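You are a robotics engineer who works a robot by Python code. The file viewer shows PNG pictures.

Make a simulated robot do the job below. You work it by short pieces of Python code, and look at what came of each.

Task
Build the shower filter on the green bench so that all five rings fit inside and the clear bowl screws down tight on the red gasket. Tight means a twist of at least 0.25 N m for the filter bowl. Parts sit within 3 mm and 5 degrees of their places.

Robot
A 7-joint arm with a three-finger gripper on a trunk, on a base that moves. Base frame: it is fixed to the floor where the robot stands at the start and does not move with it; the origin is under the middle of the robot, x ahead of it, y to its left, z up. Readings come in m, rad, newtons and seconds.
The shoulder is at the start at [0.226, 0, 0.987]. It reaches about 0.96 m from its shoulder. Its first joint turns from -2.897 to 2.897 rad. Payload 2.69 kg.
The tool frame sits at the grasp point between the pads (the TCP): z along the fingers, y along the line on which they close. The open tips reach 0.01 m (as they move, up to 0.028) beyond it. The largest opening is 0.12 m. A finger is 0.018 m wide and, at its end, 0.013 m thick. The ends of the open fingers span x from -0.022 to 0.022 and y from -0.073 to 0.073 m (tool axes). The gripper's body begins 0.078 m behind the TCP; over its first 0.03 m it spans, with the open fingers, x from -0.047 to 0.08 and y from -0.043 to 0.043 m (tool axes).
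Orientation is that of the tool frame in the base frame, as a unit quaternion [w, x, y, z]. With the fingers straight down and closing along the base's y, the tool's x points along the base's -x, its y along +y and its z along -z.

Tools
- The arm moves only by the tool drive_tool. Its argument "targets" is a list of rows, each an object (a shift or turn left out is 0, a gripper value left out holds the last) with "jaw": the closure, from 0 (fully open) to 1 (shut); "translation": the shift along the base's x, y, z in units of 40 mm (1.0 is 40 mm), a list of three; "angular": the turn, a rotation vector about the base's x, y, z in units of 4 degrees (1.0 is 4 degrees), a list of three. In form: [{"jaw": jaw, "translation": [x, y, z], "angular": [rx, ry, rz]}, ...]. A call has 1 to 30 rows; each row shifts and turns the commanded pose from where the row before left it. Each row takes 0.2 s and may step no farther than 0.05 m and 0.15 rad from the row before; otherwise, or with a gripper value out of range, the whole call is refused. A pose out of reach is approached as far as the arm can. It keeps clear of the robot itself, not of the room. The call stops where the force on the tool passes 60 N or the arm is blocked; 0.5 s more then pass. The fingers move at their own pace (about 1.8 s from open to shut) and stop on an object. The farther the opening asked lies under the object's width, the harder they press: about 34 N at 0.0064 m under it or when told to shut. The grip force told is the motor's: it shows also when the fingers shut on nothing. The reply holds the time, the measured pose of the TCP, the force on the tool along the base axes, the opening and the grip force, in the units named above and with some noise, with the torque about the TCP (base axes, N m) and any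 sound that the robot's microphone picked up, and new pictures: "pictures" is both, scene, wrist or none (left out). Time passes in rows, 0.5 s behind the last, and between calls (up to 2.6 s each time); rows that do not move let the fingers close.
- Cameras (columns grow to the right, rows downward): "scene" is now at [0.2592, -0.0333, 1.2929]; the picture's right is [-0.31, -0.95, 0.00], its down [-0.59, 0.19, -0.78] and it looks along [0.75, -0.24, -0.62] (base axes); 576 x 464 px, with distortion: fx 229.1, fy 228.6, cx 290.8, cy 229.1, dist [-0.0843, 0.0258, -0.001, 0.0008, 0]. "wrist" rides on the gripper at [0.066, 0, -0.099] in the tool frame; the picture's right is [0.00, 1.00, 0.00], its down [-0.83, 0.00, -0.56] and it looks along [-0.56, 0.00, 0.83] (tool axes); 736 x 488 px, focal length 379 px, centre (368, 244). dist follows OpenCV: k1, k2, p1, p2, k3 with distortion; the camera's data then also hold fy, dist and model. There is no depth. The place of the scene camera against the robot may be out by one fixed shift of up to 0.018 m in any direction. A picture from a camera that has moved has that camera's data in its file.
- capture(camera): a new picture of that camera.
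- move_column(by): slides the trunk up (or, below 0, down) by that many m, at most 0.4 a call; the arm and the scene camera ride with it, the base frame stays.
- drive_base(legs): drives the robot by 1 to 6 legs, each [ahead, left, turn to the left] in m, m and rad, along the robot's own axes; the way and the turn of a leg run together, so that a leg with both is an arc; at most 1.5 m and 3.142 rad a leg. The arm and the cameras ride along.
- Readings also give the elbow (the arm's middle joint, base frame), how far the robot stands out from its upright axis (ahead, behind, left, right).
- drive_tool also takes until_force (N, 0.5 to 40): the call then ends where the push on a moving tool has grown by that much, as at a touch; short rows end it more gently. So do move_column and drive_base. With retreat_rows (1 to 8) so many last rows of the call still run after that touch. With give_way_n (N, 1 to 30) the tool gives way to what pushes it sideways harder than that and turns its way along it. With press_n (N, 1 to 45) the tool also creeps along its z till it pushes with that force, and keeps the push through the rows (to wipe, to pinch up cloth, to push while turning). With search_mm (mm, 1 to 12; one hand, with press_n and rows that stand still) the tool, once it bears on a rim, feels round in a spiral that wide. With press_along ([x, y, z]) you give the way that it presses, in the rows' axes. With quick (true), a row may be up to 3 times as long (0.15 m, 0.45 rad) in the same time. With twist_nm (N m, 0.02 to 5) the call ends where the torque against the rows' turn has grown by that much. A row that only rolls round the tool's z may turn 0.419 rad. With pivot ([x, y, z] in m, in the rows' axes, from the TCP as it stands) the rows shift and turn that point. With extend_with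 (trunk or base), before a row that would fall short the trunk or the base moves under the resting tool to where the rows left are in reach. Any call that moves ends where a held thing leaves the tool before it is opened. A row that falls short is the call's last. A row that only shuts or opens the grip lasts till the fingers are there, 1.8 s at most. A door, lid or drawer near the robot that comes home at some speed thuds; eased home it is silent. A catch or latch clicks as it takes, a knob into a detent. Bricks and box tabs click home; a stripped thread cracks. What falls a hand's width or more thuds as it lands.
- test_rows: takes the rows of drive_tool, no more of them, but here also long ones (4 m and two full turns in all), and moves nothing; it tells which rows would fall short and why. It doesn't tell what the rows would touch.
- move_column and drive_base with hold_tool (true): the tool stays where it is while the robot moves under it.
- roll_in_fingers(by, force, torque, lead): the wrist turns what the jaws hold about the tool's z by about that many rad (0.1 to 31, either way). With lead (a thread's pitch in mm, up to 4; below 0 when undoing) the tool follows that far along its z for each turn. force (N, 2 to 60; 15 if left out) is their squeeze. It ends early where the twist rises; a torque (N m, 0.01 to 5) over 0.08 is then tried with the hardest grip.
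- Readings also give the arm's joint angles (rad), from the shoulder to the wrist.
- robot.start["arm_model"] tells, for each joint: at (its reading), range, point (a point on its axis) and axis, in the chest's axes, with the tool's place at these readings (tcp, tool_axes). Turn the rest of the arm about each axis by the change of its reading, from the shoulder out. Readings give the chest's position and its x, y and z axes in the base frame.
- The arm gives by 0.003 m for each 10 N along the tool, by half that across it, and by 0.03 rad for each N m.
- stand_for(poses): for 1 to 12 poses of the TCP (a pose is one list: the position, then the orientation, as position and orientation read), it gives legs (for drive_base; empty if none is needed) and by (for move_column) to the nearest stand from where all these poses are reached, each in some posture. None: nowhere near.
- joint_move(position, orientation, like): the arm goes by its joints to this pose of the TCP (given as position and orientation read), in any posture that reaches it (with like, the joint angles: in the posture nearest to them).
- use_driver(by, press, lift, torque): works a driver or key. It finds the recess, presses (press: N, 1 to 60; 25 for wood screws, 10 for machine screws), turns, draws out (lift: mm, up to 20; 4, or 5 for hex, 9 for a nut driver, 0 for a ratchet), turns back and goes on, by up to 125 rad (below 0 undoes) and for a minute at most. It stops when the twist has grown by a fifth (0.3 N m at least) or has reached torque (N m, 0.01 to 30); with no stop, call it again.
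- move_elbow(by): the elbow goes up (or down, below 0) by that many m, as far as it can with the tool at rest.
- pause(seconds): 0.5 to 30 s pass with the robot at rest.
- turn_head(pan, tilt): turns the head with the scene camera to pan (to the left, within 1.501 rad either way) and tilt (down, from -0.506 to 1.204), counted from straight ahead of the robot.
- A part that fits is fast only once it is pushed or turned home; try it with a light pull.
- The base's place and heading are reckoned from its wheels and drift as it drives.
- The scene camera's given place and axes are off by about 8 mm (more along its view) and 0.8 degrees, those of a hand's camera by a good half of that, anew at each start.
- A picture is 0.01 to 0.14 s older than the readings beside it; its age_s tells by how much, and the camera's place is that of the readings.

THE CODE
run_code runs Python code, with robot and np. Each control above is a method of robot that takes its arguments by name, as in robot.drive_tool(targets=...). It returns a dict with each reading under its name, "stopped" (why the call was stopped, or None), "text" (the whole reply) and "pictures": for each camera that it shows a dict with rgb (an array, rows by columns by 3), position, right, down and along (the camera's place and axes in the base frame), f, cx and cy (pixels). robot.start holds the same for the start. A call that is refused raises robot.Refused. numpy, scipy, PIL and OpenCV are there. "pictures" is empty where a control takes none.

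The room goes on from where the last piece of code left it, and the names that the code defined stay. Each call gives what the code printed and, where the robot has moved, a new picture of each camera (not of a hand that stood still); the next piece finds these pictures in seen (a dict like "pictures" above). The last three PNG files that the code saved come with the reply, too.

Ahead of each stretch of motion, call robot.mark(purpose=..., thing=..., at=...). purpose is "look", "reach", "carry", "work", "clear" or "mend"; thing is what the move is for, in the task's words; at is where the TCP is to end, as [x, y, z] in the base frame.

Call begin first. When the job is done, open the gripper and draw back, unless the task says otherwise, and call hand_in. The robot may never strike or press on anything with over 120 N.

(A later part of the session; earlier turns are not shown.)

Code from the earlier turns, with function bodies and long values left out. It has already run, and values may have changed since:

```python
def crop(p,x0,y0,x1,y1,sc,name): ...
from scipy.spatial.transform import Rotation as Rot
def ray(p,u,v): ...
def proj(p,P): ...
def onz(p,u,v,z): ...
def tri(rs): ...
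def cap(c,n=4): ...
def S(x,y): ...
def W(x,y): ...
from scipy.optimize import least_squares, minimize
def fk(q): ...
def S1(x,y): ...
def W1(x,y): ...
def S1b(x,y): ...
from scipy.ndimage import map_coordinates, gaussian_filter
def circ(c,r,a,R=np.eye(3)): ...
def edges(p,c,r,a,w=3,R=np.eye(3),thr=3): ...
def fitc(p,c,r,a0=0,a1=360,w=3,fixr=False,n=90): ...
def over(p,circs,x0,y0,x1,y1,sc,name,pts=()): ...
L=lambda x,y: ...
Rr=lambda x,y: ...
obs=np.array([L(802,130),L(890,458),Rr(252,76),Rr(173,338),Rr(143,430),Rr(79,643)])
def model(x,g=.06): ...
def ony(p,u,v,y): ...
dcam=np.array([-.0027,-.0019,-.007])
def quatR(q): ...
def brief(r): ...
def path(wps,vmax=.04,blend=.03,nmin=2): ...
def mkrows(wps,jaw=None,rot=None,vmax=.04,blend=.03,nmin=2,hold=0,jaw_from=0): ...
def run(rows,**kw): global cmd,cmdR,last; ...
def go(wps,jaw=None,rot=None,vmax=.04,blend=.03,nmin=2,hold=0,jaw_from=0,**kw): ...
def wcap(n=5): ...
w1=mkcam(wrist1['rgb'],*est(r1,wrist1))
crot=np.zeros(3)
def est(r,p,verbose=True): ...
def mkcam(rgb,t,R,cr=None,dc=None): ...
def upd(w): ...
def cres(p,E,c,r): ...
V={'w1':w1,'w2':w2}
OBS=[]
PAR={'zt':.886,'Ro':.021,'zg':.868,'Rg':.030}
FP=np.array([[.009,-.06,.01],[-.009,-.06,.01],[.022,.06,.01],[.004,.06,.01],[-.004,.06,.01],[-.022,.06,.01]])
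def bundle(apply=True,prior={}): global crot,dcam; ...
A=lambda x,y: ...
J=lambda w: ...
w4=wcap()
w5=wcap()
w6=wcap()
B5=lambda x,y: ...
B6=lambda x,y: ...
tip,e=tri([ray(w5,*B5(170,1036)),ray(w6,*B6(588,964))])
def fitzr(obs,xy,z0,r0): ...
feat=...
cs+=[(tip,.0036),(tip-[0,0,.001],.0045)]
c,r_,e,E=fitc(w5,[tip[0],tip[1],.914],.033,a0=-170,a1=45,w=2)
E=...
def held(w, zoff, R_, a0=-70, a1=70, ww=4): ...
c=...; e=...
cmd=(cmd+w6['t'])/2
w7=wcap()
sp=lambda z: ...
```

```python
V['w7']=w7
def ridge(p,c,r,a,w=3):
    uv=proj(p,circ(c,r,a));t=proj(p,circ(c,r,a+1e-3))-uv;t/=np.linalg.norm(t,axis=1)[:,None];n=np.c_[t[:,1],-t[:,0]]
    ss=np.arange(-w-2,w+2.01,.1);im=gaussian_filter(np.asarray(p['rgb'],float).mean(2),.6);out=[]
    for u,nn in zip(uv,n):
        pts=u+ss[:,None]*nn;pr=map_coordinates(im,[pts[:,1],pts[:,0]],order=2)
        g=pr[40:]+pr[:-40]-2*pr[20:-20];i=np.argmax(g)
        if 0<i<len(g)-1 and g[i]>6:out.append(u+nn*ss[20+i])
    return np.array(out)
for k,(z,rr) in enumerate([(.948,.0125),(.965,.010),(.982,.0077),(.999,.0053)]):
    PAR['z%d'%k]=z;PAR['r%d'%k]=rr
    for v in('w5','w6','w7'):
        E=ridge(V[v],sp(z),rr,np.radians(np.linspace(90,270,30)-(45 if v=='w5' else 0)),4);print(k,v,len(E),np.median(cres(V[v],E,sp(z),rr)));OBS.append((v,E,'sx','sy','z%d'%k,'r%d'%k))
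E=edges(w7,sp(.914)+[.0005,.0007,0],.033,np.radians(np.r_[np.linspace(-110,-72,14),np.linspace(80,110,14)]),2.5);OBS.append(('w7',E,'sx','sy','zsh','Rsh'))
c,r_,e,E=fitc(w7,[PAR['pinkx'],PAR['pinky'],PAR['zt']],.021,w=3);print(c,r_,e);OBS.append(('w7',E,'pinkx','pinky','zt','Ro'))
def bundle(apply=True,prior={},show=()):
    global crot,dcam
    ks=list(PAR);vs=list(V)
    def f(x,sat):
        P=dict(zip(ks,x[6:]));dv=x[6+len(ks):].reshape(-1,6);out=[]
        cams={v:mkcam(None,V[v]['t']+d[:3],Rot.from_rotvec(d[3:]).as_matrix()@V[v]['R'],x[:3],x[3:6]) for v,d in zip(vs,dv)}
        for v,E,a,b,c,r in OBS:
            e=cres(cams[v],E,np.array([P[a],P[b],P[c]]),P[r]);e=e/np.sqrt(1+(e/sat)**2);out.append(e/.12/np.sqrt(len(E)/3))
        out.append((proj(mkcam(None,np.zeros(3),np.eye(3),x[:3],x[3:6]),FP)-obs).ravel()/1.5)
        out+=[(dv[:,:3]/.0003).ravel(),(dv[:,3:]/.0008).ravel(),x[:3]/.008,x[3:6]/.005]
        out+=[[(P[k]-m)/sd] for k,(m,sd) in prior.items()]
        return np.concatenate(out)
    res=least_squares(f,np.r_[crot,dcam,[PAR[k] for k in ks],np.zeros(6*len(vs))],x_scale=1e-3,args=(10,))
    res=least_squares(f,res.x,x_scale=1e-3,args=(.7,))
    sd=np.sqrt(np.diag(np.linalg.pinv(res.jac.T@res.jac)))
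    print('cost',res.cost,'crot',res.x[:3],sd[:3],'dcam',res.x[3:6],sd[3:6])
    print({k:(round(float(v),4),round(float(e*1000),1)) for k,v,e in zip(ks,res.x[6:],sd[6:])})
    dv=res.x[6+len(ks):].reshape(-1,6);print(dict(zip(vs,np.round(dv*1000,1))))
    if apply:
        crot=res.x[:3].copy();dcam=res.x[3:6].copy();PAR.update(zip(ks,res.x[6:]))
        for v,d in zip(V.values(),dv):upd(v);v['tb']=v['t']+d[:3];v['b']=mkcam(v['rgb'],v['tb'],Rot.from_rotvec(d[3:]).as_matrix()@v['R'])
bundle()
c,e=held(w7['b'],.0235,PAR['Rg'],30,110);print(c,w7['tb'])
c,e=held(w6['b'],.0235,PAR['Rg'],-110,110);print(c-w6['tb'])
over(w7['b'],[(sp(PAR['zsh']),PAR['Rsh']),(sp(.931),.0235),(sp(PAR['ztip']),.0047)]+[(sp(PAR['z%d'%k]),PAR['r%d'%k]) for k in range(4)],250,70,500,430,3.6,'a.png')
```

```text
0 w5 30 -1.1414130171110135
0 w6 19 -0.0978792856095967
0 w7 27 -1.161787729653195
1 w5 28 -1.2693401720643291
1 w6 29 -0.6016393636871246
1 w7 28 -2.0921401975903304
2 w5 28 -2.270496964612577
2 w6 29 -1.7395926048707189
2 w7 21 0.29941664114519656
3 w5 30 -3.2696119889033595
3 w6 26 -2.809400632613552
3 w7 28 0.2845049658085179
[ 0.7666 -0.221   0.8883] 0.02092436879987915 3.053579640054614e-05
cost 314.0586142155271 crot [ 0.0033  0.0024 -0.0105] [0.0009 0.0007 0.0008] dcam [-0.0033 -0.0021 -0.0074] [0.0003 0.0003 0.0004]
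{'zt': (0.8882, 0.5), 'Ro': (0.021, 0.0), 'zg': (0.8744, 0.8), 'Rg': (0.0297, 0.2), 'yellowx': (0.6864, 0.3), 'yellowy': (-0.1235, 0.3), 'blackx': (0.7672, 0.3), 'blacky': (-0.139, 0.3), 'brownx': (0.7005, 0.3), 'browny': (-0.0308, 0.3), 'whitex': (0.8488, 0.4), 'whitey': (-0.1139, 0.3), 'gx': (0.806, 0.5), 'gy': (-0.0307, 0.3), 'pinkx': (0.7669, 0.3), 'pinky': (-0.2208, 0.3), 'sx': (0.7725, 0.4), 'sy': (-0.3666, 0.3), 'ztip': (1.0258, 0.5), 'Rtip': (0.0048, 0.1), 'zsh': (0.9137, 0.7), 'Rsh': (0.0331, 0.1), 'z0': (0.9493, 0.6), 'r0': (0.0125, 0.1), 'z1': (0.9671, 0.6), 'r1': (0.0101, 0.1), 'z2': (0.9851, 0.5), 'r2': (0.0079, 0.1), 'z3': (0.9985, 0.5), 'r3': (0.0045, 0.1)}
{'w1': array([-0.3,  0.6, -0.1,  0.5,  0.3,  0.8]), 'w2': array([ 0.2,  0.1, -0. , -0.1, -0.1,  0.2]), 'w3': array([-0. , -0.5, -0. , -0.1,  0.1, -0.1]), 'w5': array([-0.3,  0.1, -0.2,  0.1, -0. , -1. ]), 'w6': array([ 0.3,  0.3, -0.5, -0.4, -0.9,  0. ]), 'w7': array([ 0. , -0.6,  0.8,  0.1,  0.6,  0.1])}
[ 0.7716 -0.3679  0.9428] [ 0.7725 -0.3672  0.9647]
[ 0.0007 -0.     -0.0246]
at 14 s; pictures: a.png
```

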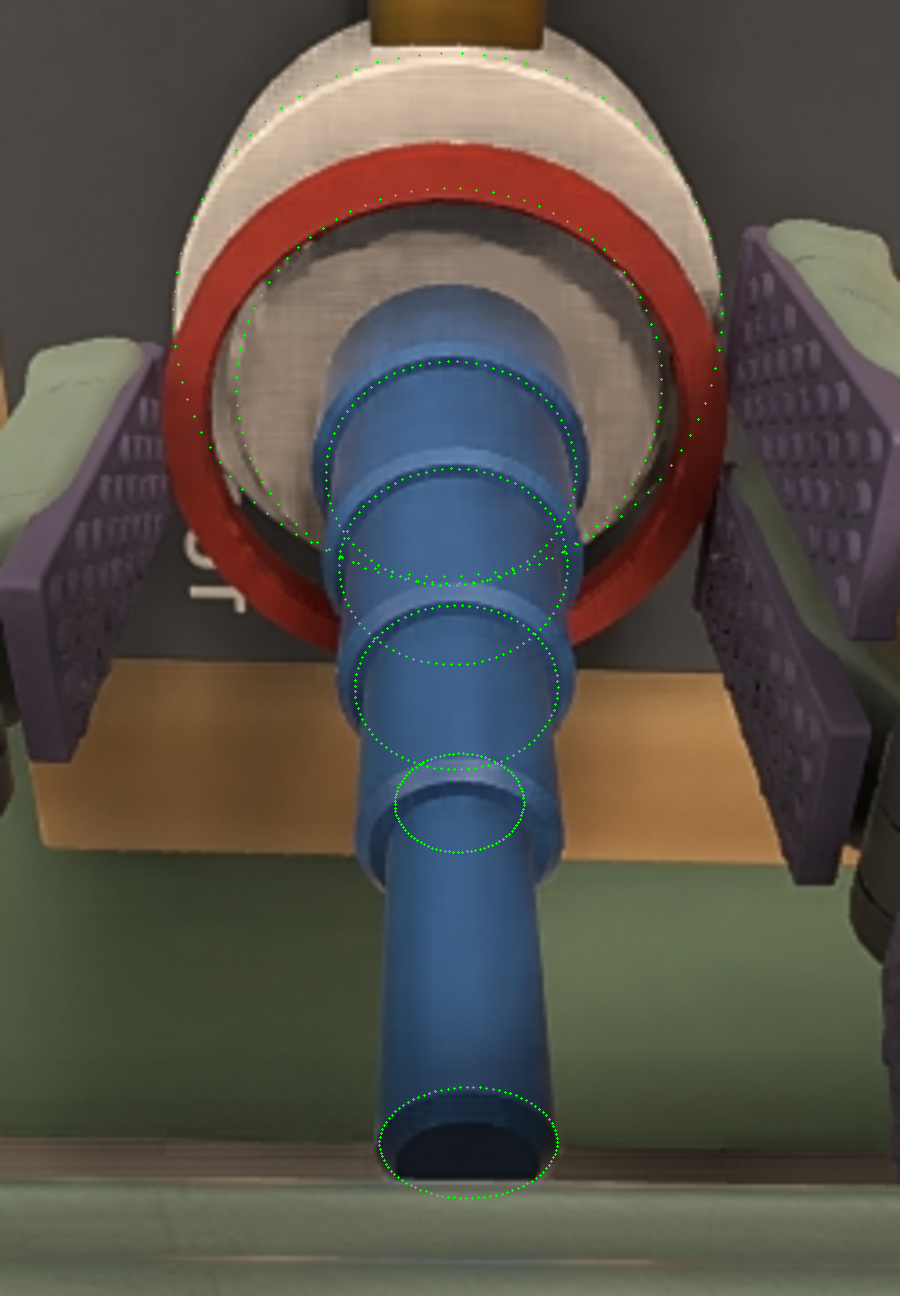

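```python
OBS=[o for o in OBS if o[4] not in('z0','z1','z2','z3')]
PAR['z3']=1.003;PAR['r3']=.0055
for k in range(4):
    z,rr=PAR['z%d'%k],PAR['r%d'%k]
    for v in('w5','w6','w7'):
        E=ridge(V[v]['b'],sp(z),rr,np.radians(np.linspace(95,265,30)-(45 if v=='w5' else 0)),2.5);OBS.append((v,E,'sx','sy','z%d'%k,'r%d'%k))
bundle()
print(w7['tb'])
cmd=w7['tb'].copy()
tx,ty=PAR['sx']-.0003,PAR['sy']
assert abs(tx-cmd[0])<.002 and abs(ty-cmd[1])<.002
r=go([[tx,ty,.961],[tx,ty,.9525]],vmax=.002,blend=.002,until_force=3)
w8=wcap();print(w8['t'])
crop(w8,250,70,500,430,3.6,'a.png')
```

```text
cost 202.93518891294943 crot [ 0.0032  0.0023 -0.0106] [0.0009 0.0007 0.0008] dcam [-0.0033 -0.0021 -0.0074] [0.0003 0.0002 0.0004]
{'zt': (0.8882, 0.5), 'Ro': (0.021, 0.0), 'zg': (0.8744, 0.8), 'Rg': (0.0297, 0.2), 'yellowx': (0.6864, 0.3), 'yellowy': (-0.1235, 0.3), 'blackx': (0.7672, 0.3), 'blacky': (-0.139, 0.3), 'brownx': (0.7005, 0.3), 'browny': (-0.0308, 0.3), 'whitex': (0.8488, 0.4), 'whitey': (-0.1139, 0.3), 'gx': (0.806, 0.5), 'gy': (-0.0307, 0.3), 'pinkx': (0.7669, 0.3), 'pinky': (-0.2208, 0.3), 'sx': (0.7725, 0.4), 'sy': (-0.3666, 0.3), 'ztip': (1.026, 0.5), 'Rtip': (0.0048, 0.1), 'zsh': (0.9139, 0.7), 'Rsh': (0.0331, 0.1), 'z0': (0.9492, 0.6), 'r0': (0.0124, 0.1), 'z1': (0.9671, 0.6), 'r1': (0.0101, 0.0), 'z2': (0.985, 0.5), 'r2': (0.0078, 0.0), 'z3': (1.003, 0.5), 'r3': (0.0055, 0.0)}
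{'w1': array([-0.3,  0.6, -0.1,  0.5,  0.3,  0.8]), 'w2': array([ 0.2,  0.1, -0. , -0.1, -0. ,  0.2]), 'w3': array([-0. , -0.5, -0. , -0.1,  0.1, -0.1]), 'w5': array([-0.3,  0.1, -0.2,  0.2, -0.3, -1. ]), 'w6': array([ 0.4,  0.3, -0.4, -0.5, -0.5, -0. ]), 'w7': array([ 0. , -0.5,  0.8, -0. ,  0.5,  0.1])}
[ 0.7725 -0.3672  0.9646]
t 16.0 pos [0.7718, -0.3682, 0.9513] cmd [ 0.7722 -0.3666  0.9525] rot [ 0.    -0.002 -0.006] F [0.3, 0.1, 0.7] T [-0.02, 0.01, -0.02] w 0.0582 ff 8.9 stop None 
  q [-0.773, 1.962, 1.248, 2.019, 1.077, 1.67, 1.805] [-0.564, 0.049]
 fk [ 0.7726 -0.3662  0.9512] [-0.0002  0.0011 -0.003 ] chest [0.3006, -0.2299, 0.9868] 
 rd [ 0.7718 -0.3682  0.9513] [ 0.    -0.002 -0.006] 
 cam [ 0.7721 -0.3663  0.9518] [-0.0005 -0.0006 -0.0071]
[ 0.7721 -0.3667  0.9516]
at 16 s; pictures: scene, wrist, a.png
```

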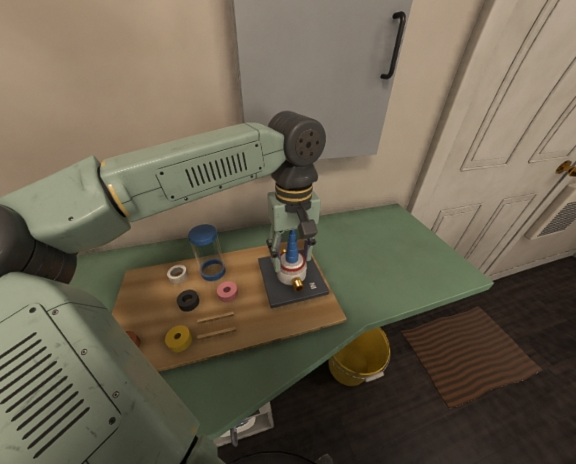

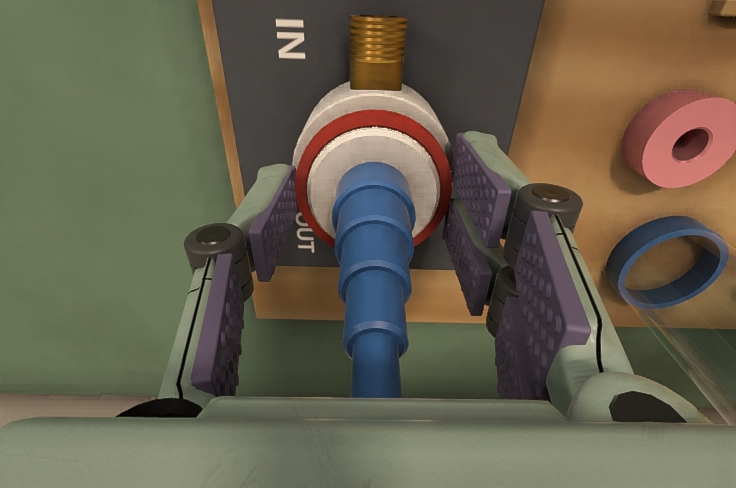

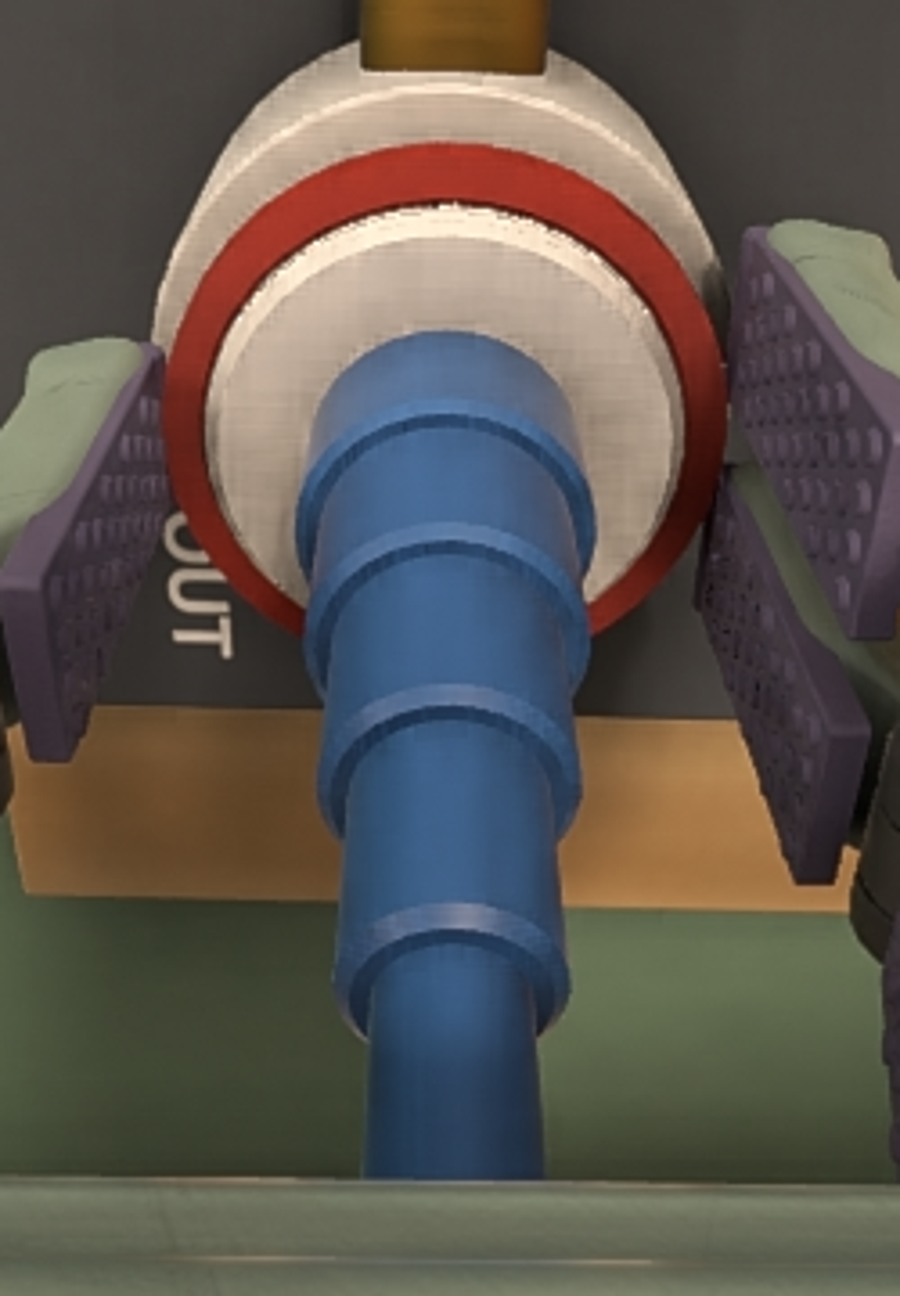

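```python
robot.mark(purpose='clear',thing='red gasket',at=[.772,-.367,.952])
r=run([{'jaw':J(.066)}]);print(r['text'][-200:])
w9=wcap();sc9=cap('scene',6)
over(w9,[(sp(.918),PAR['Rg'])],250,70,500,280,5,'a.png')
crop(sc9,260,225,325,300,12,'b.png')
```

```text
t 16.8 pos [0.7724, -0.3672, 0.9511] cmd [ 0.7722 -0.3666  0.9525] rot [ 0.    -0.002 -0.006] F [0.2, -0.4, 0.1] T [0.03, 0.0, -0.03] w 0.0669 ff 0.1 stop None 
  q [-0.773, 1.962, 1.25, 2.021, 1.079, 1.669, 1.805] [-0.564, 0.049]
-0.229, -0.005]
stands out: [0.645, 0.306, 0.306, 0.306]
chest position: [0.3007, -0.2299, 0.9868]
chest axes: [[1.0, -0.0049, 0.0], [0.0049, 1.0, 0.0], [0.0, 0.0, 1.0]]
head pan, tilt: [-0.311, 0.67]
 fk [ 0.7725 -0.366   0.9502] [ 0.0016  0.0003 -0.0038] chest [0.3007, -0.2299, 0.9868] 
 rd [ 0.7724 -0.3672  0.9511] [ 0.    -0.002 -0.006] 
 cam [ 0.7715 -0.3667  0.951 ] [ 0.0012 -0.0014 -0.0065]
at 17 s; pictures: scene, wrist, a.png, b.png
```

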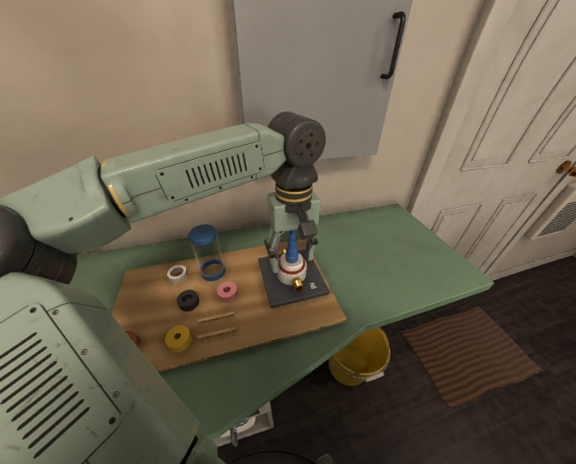

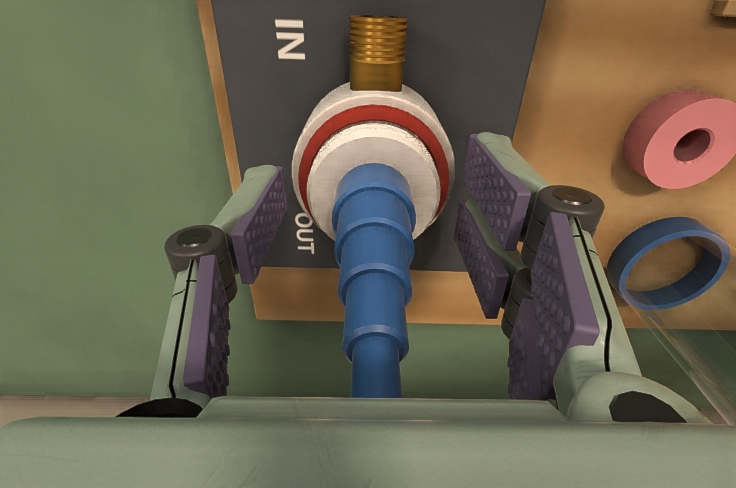

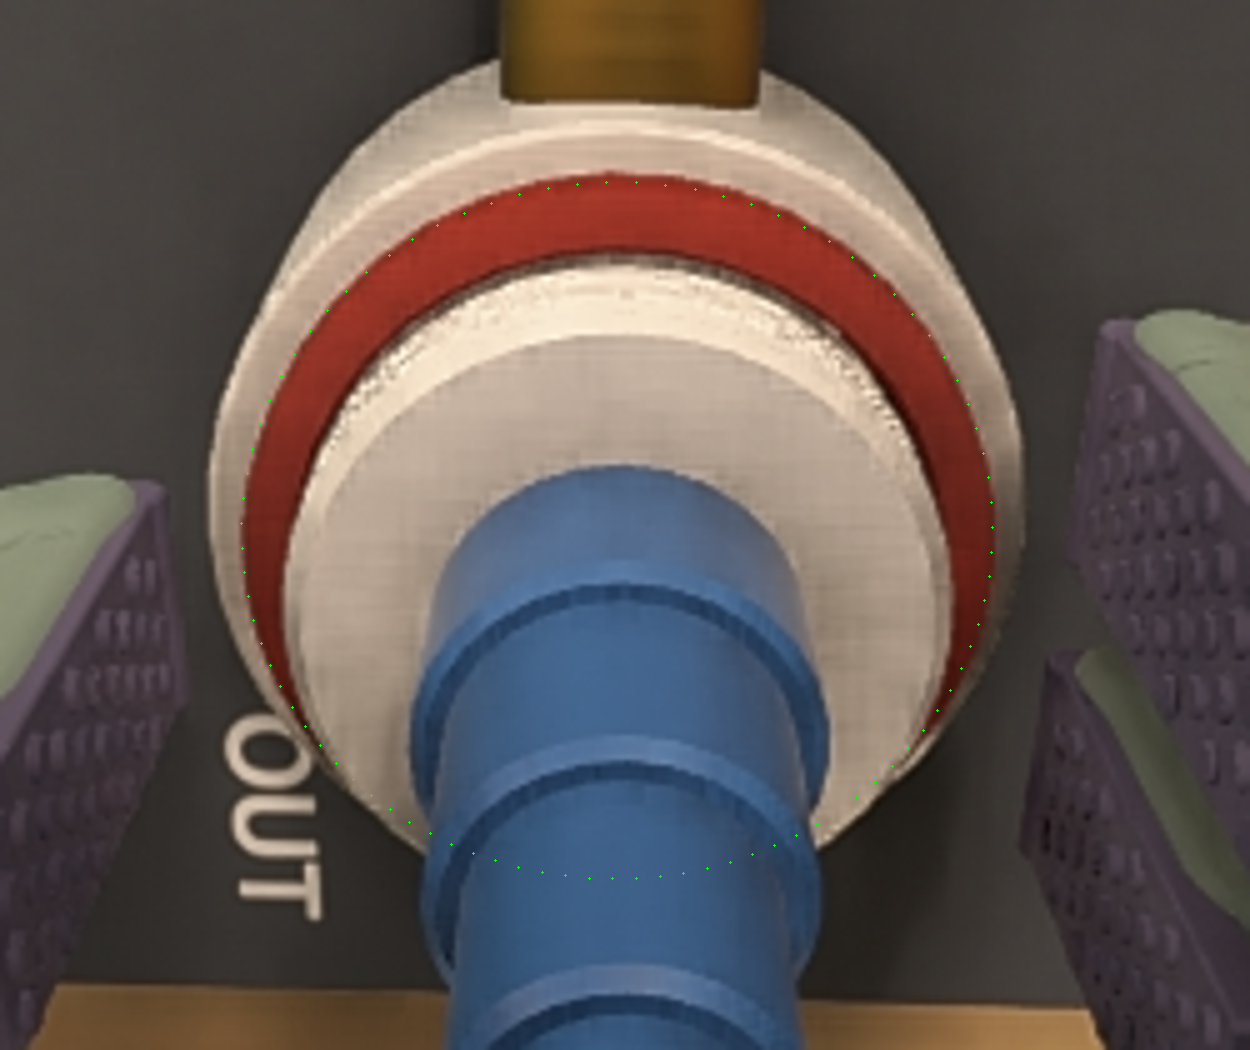

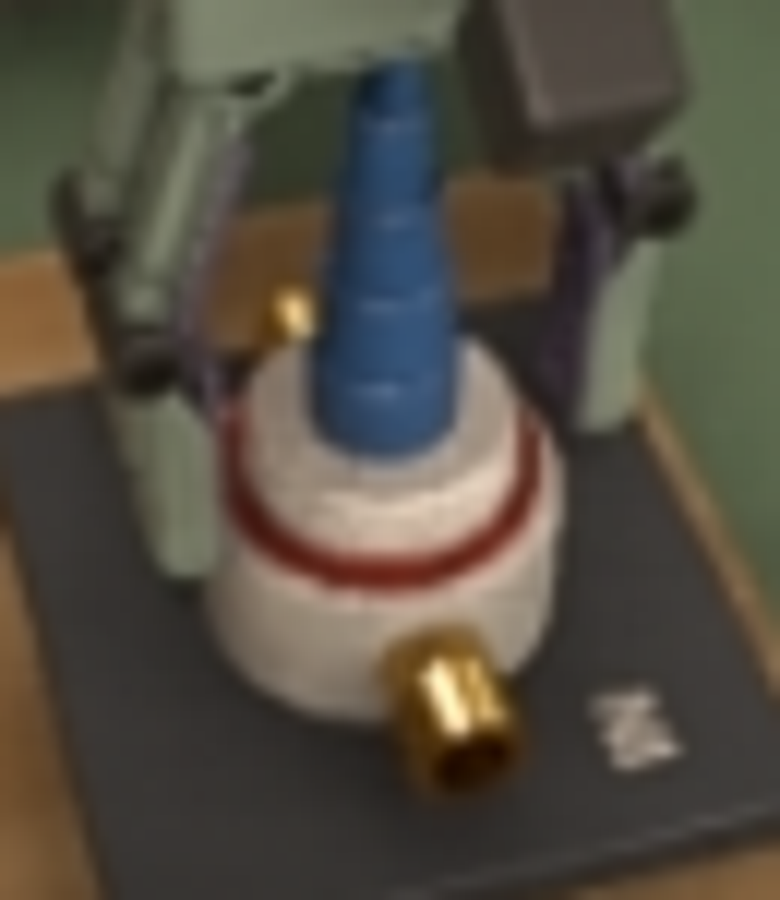

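```python
C6=lambda x,y:(560+x/6-.5,150+y/6-.5)
c0,e=tri([ray(w6['b'],*C6(343,362)),ray(w1['b'],*W1(411,970))]);print(c0,e)
cs=[]
for w in(w1['b'],w6['b'],w7['b']):
    c,r_,e,E=fitc(w,c0,.0255,w=2.5);print(c,r_,e)
    c,r_,e,E=fitc(w,c,.029,w=1.5);print('  ',c,r_,e)
bx,by=c[:2]
E6=np.array([C6(*u) for u in[(690,1170),(750,1215),(880,1242),(1000,1234),(1050,1226)]]);E5=np.array([(1185/2-.5,420/2-.5),(1199/2-.5,460/2-.5),(1190/2-.5,498/2-.5),(1175/2-.5,520/2-.5)])
x,e=fitzr([(w6['b'],E6),(w5['b'],E5)],[bx,by],.99,.03);print('top',x,e)
E6=np.array([C6(*u) for u in[(590,990),(640,900),(730,800),(870,712),(1030,655)]])
x2,e=fitzr([(w6['b'],E6)],[bx,by],.98,.03);print('cap bottom',x2,e)
cs=[([bx,by,x[0]],x[1]),([bx,by,x2[0]],x2[1]),(c,r_),([bx,by,.8702],r_)]
over(w6['b'],cs,560,150,736,370,6,'a.png');over(w5['b'],cs,470,110,640,290,6,'b.png')
```

```text
[ 0.8407 -0.1938  0.884 ] [np.float64(0.00010906762084653857), np.float64(0.00010906762084621459)]
[ 0.8423 -0.194   0.884 ] 0.024772135011056295 7.597410851621633e-05
   [ 0.8421 -0.1939  0.884 ] 0.028944821386973497 8.07450870316459e-05
[ 0.8423 -0.1936  0.884 ] 0.024840827996365902 5.852560876015364e-05
   [ 0.8423 -0.1937  0.884 ] 0.029008703403516096 0.00011197874783075087
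[ 0.8423 -0.1937  0.884 ] 0.024849139983812683 5.80829499858878e-05
   [ 0.8422 -0.1937  0.884 ] 0.02903459782371755 6.949558861401098e-05
top [0.9914 0.0283] 1.4517537627960047
cap bottom [0.9813 0.0292] 1.3516427150247456
at 17 s; pictures: a.png, b.png
```

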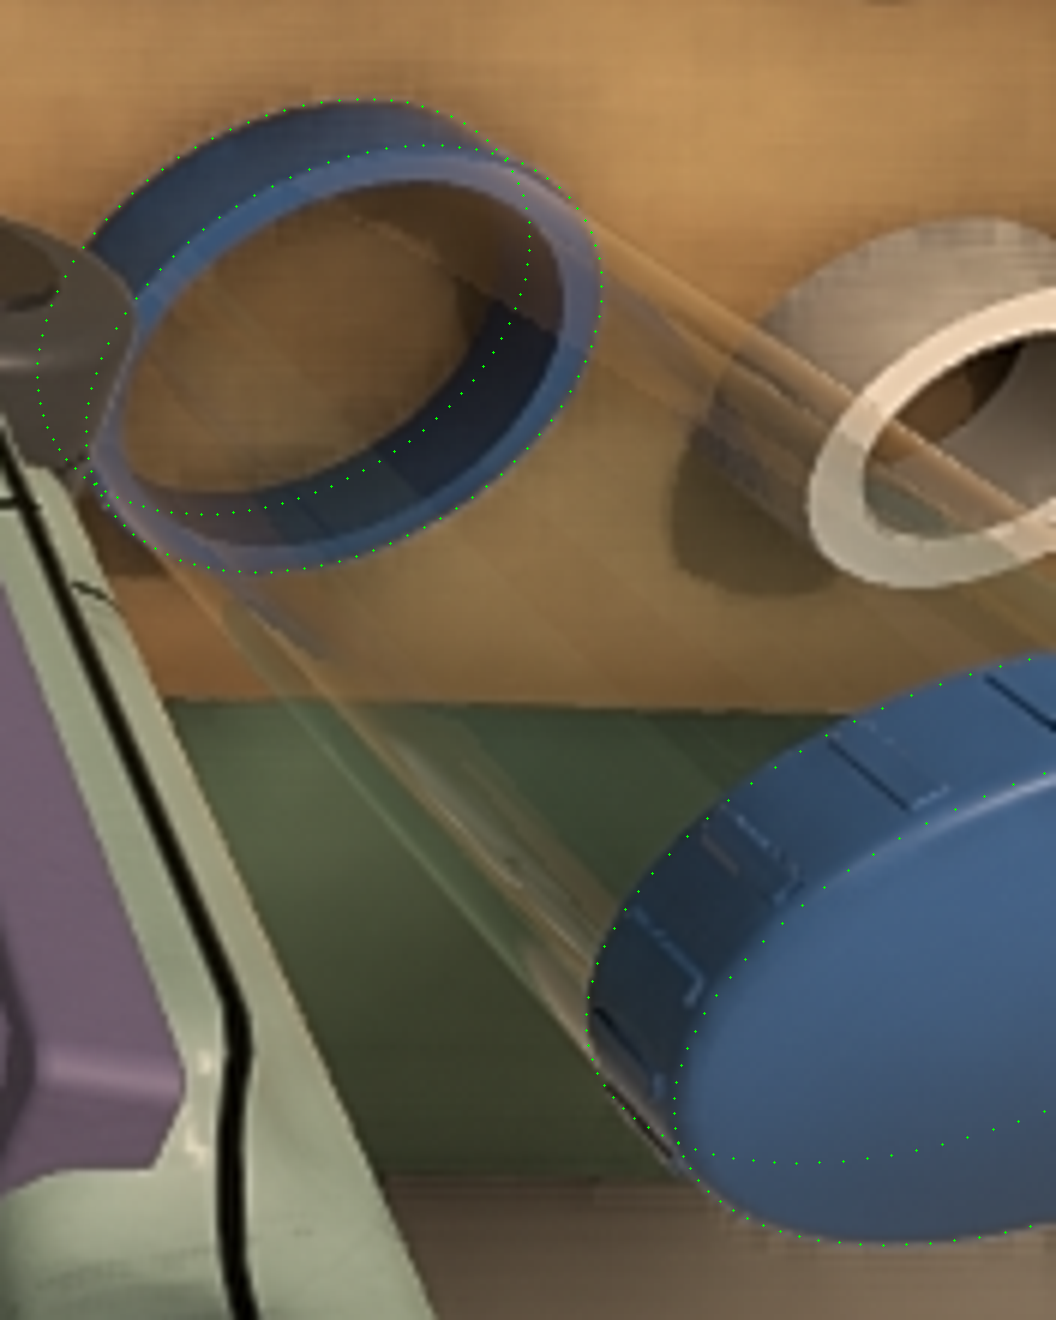

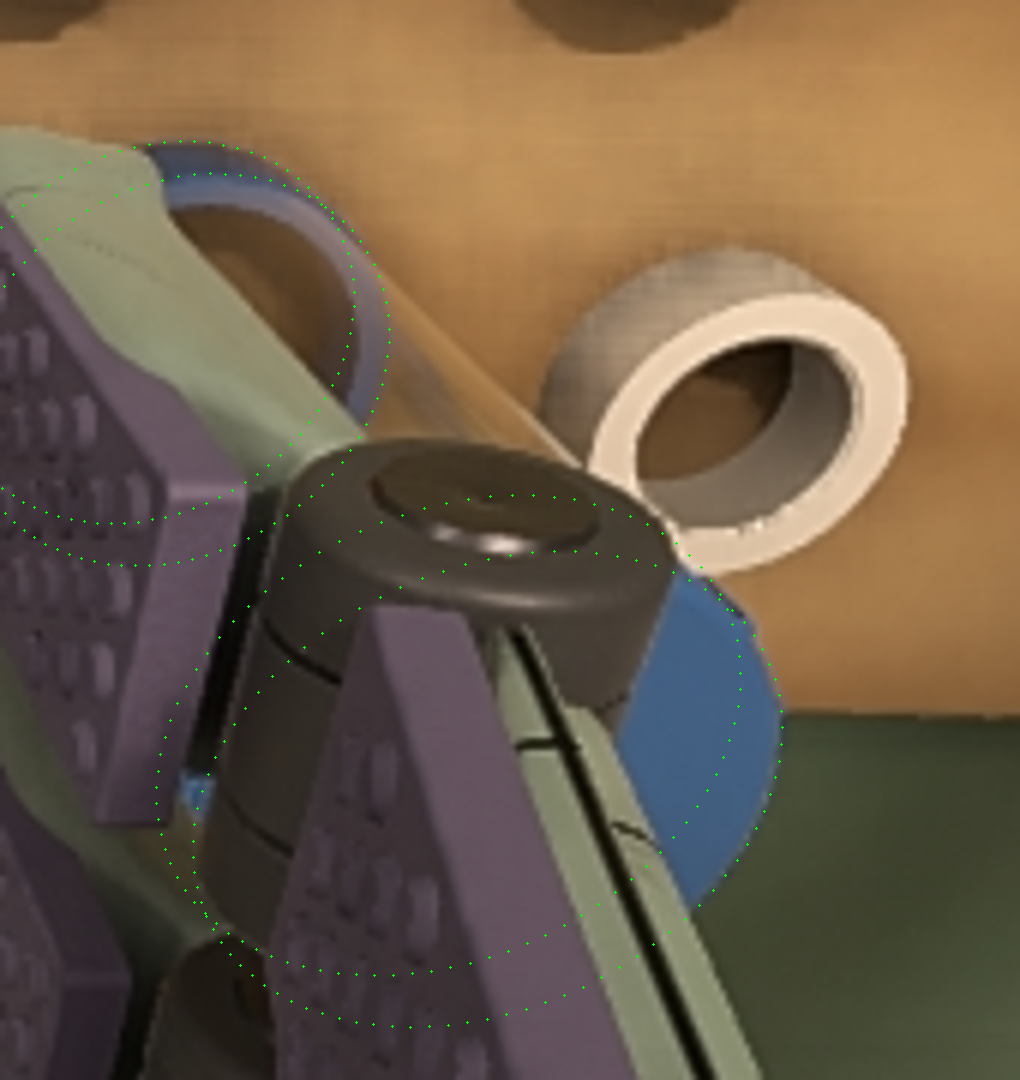

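```python
cmd=np.array([.7722,-.3666,.9520])
ZG=.904
def ringxy(n):return np.array([PAR[n+'x'],PAR[n+'y']])
x,y=ringxy('white')
robot.mark(purpose='reach',thing='white ring',at=[x,y,ZG])
rows=mkrows([[.7722,-.3666,1.074],[x,y+.008,1.066],[x,y+.001,.97],[x,y+.0005,ZG]],jaw=J(.052),jaw_from=4,blend=.025,vmax=.035)
print(len(rows),robot.test_rows(targets=rows)['text'])
r=run(rows)
w=wcap();c,e=held(w,.0158,PAR['Ro'],0,360);print(w['t'],c,c-w['t'],e)
```

```text
18 every row is in reach
t 20.8 pos [0.8486, -0.1134, 0.9033] cmd [ 0.8488 -0.1134  0.904 ] rot [-0.002 -0.002 -0.006] F [-0.7, -0.1, -0.6] T [0.01, 0.0, -0.01] w 0.0528 ff 0.1 stop None 
  q [-1.223, 1.78, 1.33, 1.864, 1.297, 1.735, 2.454] [-0.564, 0.049]
 fk [ 0.848  -0.1134  0.9024] [-0.0003  0.0006 -0.0056] chest [0.3007, -0.2299, 0.9867] 
 rd [ 0.8486 -0.1134  0.9033] [-0.002 -0.002 -0.006] 
 cam [ 0.8477 -0.1117  0.903 ] [-0.0008 -0.0021 -0.0048]
[ 0.848  -0.1126  0.9029] [ 0.8484 -0.113   0.8877] [ 0.0004 -0.0004 -0.0153] 3.167941215190609e-05
at 21 s; pictures: scene, wrist
```

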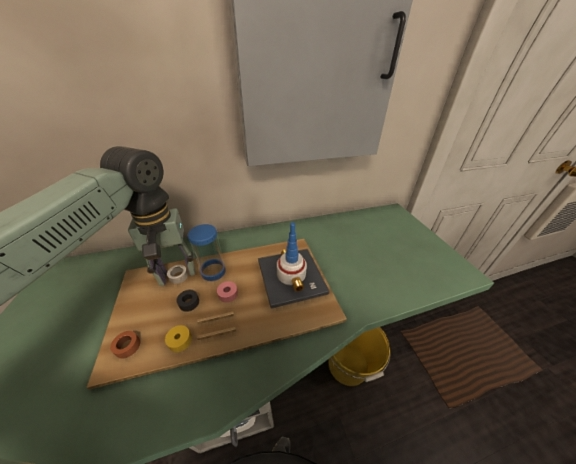

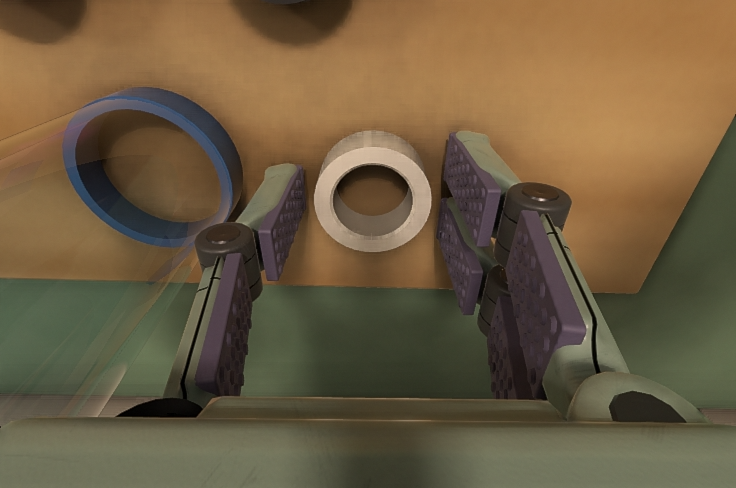

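```python
wW=w
r=run([{'jaw':J(.0375)}])
w=wcap();c,e=held(w,.0153,PAR['Ro'],0,360);print(w['t'],c-w['t'],e)
assert .039<r['gripper_width']<.044 and r['finger_force']>6
SX,SY=PAR['sx'],PAR['sy']
robot.mark(purpose='carry',thing='white ring',at=[SX,SY,.965])
r=go([[cmd[0],cmd[1]+.002,1.07],[SX+.0003,SY+.0005,1.082],[SX+.0003,SY+.0005,1.003]],blend=.022,vmax=.035)
w=wcap();c,e=held(w,.0153,PAR['Ro'],20,340);print(w['t'],c,c-w['t'],e)
def model_cs(d=np.zeros(3)):return [(sp(PAR['zsh'])+d,PAR['Rsh']),(sp(PAR['ztip'])+d,PAR['Rtip'])]+[(sp(PAR['z%d'%k])+d,PAR['r%d'%k]) for k in(3,)]
over(w,model_cs()+[(c,PAR['Ro'])],280,60,470,300,5,'a.png')
```

```text
t 21.9 pos [0.8484, -0.1133, 0.9033] cmd [ 0.8488 -0.1134  0.904 ] rot [-0.002 -0.002 -0.006] F [0.3, -0.4, 0.4] T [-0.02, -0.03, 0.01] w 0.041 ff 10.1 stop None 
  q [-1.225, 1.78, 1.33, 1.864, 1.297, 1.735, 2.454] [-0.564, 0.049]
 fk [ 0.8478 -0.1125  0.9024] [-0.0003  0.0006 -0.0036] chest [0.3007, -0.2299, 0.9867] 
 rd [ 0.8484 -0.1133  0.9033] [-0.002 -0.002 -0.006] 
 cam [ 0.8476 -0.1117  0.9032] [-0.0009 -0.0024 -0.0049]
[ 0.8479 -0.1123  0.903 ] [ 0.0006 -0.0001 -0.0152] 4.2353478063665226e-05
t 25.7 pos [0.7726, -0.3672, 1.0013] cmd [ 0.7728 -0.3661  1.003 ] rot [ 0.    -0.002 -0.006] F [-0.1, -0.2, -0.8] T [-0.02, -0.01, 0.02] w 0.041 ff 10.2 stop None 
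  q [-0.766, 2.012, 1.169, 1.934, 1.009, 1.749, 1.829] [-0.564, 0.049]
 fk [ 0.7729 -0.3657  1.0009] [-0.0013 -0.0011 -0.0027] chest [0.3006, -0.23, 0.9872] 
 rd [ 0.7726 -0.3672  1.0013] [ 0.    -0.002 -0.006] 
 cam [ 0.7725 -0.3667  1.0016] [-0.0011 -0.0016 -0.0059]
[ 0.7726 -0.3666  1.0013] [ 0.7733 -0.3667  0.9861] [ 0.0007 -0.0001 -0.0152] 4.5851197179270706e-05
at 26 s; pictures: scene, wrist, a.png
```

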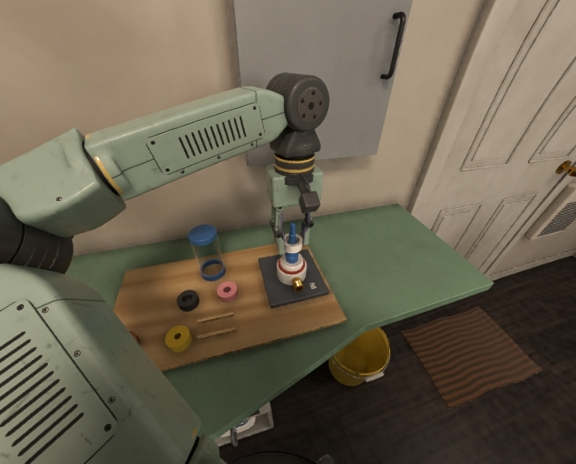

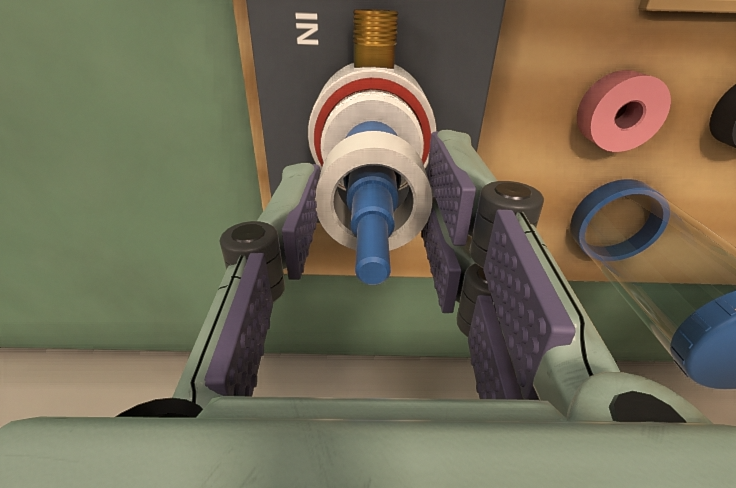

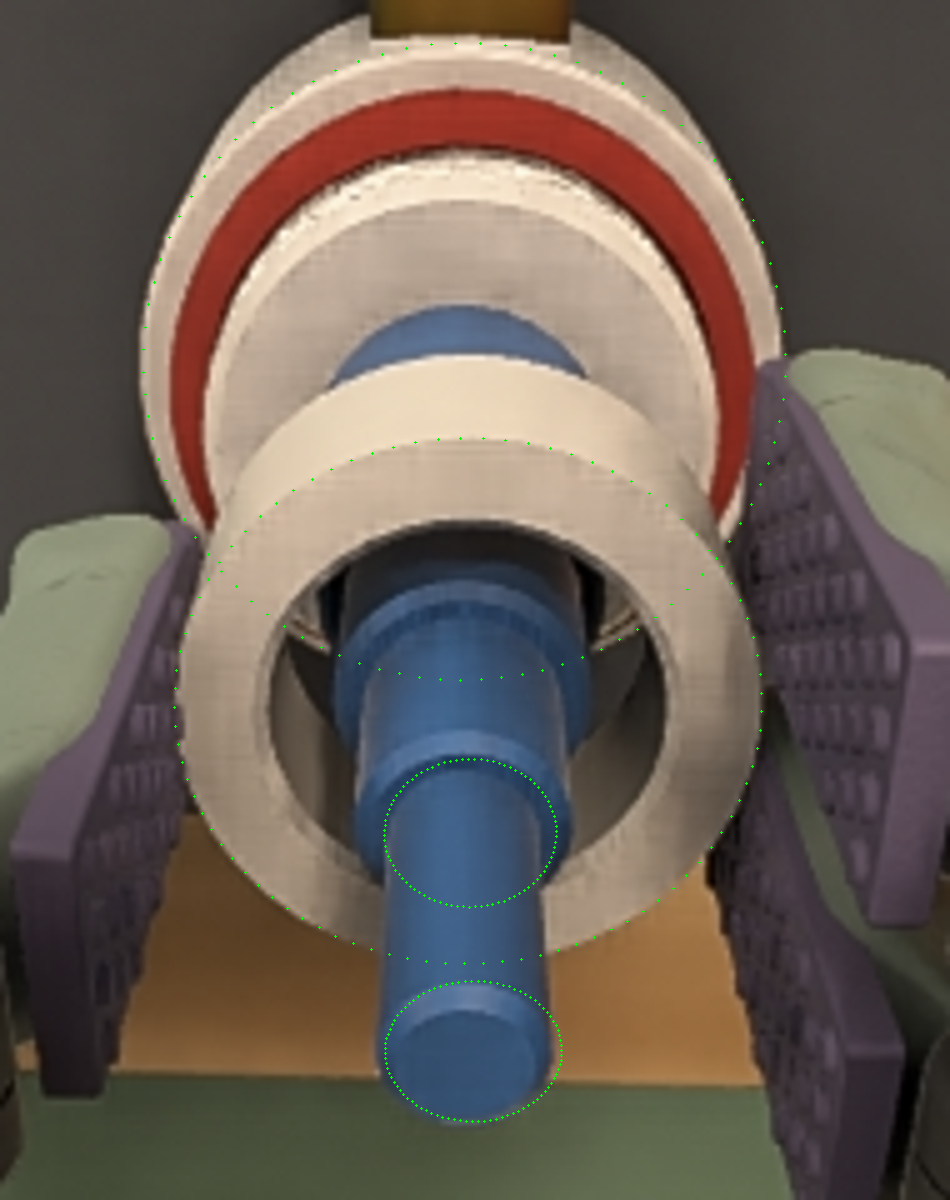

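```python
def spindle(w,ks=(3,),tipvis=True,sh=((-105,-72),(100,150),(-150,-110))):
    d=np.zeros(3)
    for it in range(3):
        F=[]
        if tipvis:F.append((edges(w,sp(PAR['ztip'])+d,PAR['Rtip'],np.radians(np.linspace(-85,85,30)),3 if it==0 else 1.5),PAR['ztip'],PAR['Rtip']))
        for k in ks:F.append((ridge(w,sp(PAR['z%d'%k])+d,PAR['r%d'%k],np.radians(np.linspace(95,265,30)),2.5),PAR['z%d'%k],PAR['r%d'%k]))
        F=[f for f in F if len(f[0])>3]
        d=least_squares(lambda d:np.concatenate([cres(w,E,sp(z)+d,r)/.15/np.sqrt(len(E)/3) for E,z,r in F]+[d/[.001,.001,.0005]]),d,x_scale=1e-3,loss='soft_l1').x
    return d
d=spindle(w,ks=(2,3));err=(sp(0)+d-c)[:2];print(d,err)
assert np.abs(err).max()<.0015
ZN=.9312
dz=c[2]-.018-ZN;print(dz)
def seat(err,dz,fast):
    # fast: free way down before the close fit begins
    rows=mkrows([cmd+np.r_[err,-fast*.5],cmd+np.r_[err,-fast]],vmax=.005,blend=.003)
    rest=dz-fast-.003;n=int(np.ceil(rest/.0028))
    rows+=[{'translation':[0,0,-rest/n/.04]}]*n+[{'translation':[0,0,-.0012/.04]}]*3
    return run(rows,until_force=4)
r=seat(err,dz,dz-.020)
w=wcap();c,e=held(w,.0153,PAR['Ro'],40,320);print(w['t'],c,c-w['t'],e)
crop(w,250,70,500,330,4,'a.png')
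```

```text
[ 0.0004 -0.0004 -0.0004] [-0.0004 -0.0004]
0.03690379929867271
t 29.2 pos [0.7712, -0.3679, 0.9659] cmd [ 0.7723 -0.3665  0.9655] rot [-0.002  0.    -0.004] F [-0.4, -2.3, 1.3] T [-0.04, 0.03, -0.05] w 0.041 ff 10.2 stop None 
  q [-0.778, 1.977, 1.223, 2.0, 1.054, 1.686, 1.815] [-0.564, 0.049]
 fk [ 0.7723 -0.3655  0.9652] [-0.0054 -0.0001 -0.0038] chest [0.3006, -0.2301, 0.9868] 
 rd [ 0.7712 -0.3679  0.9659] [-0.002  0.    -0.004] 
 cam [ 0.7728 -0.3662  0.9665] [-0.0041 -0.0007 -0.0067]
[ 0.7723 -0.3665  0.966 ] [ 0.773  -0.3666  0.9508] [ 0.0007 -0.0002 -0.0153] 4.838117998758745e-05
at 29 s; pictures: scene, wrist, a.png
```

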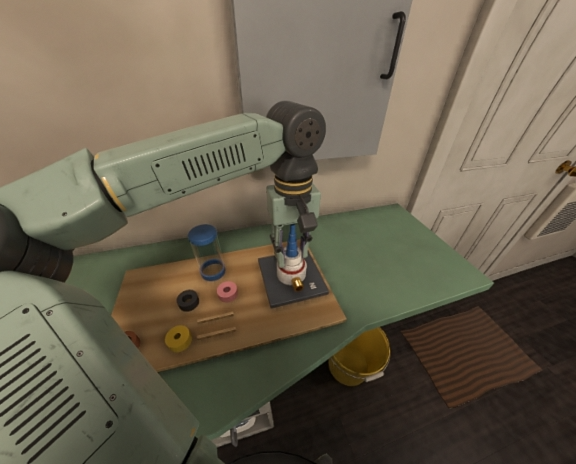

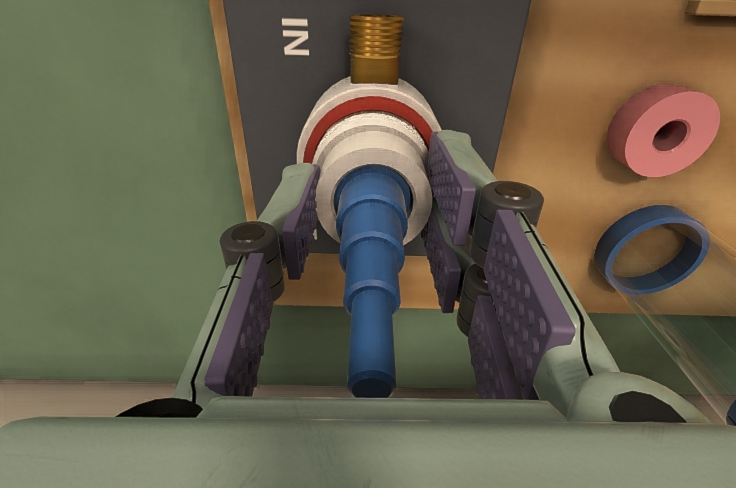

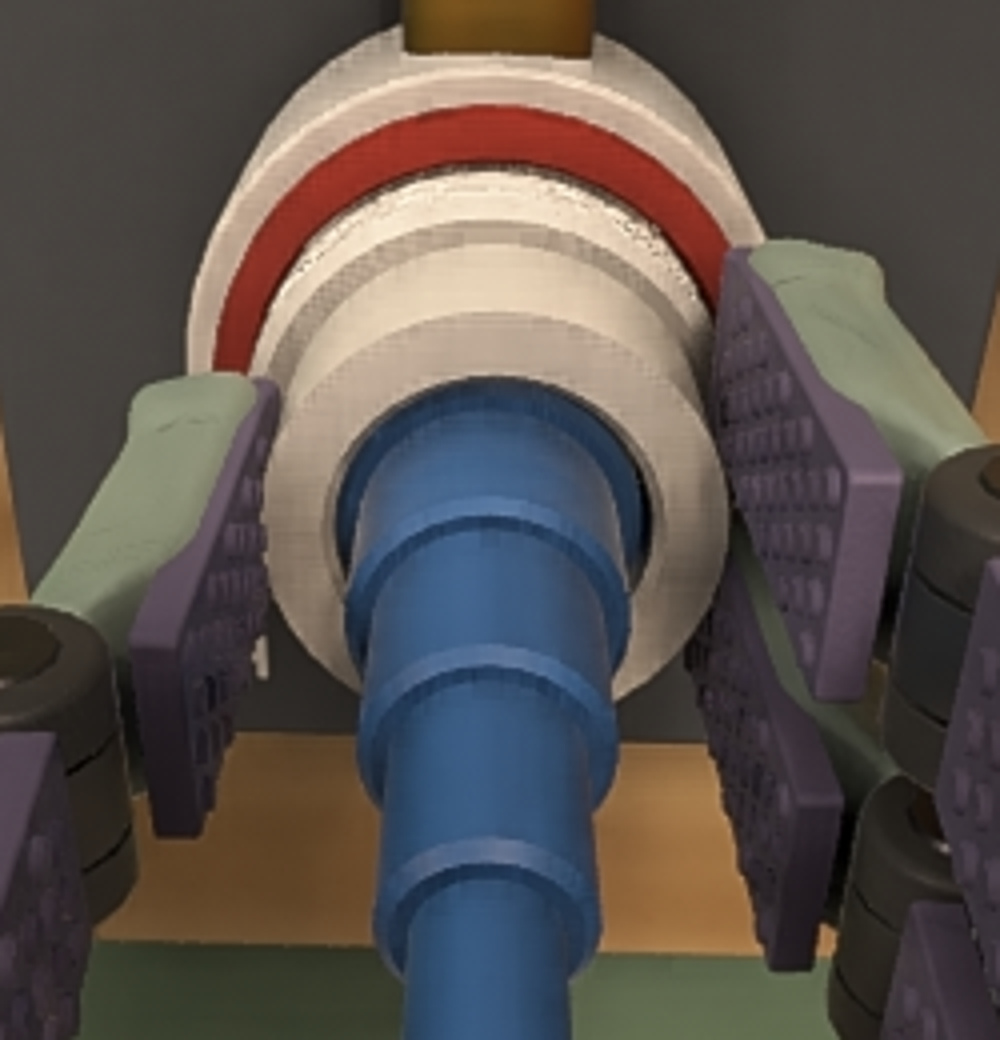

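```python
robot.mark(purpose='clear',thing='white ring',at=list(cmd))
r=run([{'jaw':J(.054)}])
w=wcap();c,e=held(w,.0165,PAR['Ro'],40,320);print(w['t'],c,e);print(spindle(w,ks=(1,2,3),tipvis=False))
crop(w,250,70,500,330,4,'a.png')
```

```text
t 30.0 pos [0.7722, -0.3654, 0.9651] cmd [ 0.7723 -0.3665  0.9655] rot [-0.002  0.    -0.004] F [0.9, 0.0, 0.4] T [-0.04, -0.02, 0.02] w 0.0546 ff 0.0 stop None 
  q [-0.778, 1.977, 1.223, 2.002, 1.056, 1.686, 1.815] [-0.564, 0.049]
 fk [ 0.7721 -0.3655  0.9649] [-0.0039 -0.002  -0.0052] chest [0.3007, -0.2299, 0.9868] 
 rd [ 0.7722 -0.3654  0.9651] [-0.002  0.    -0.004] 
 cam [ 0.7716 -0.3658  0.9654] [-0.0039 -0.0024 -0.0042]
[ 0.7719 -0.3656  0.9652] [ 0.7725 -0.3664  0.9501] 3.6635600655881076e-05
[-0.0001 -0.0003 -0.0001]
at 30 s; pictures: scene, wrist, a.png
```

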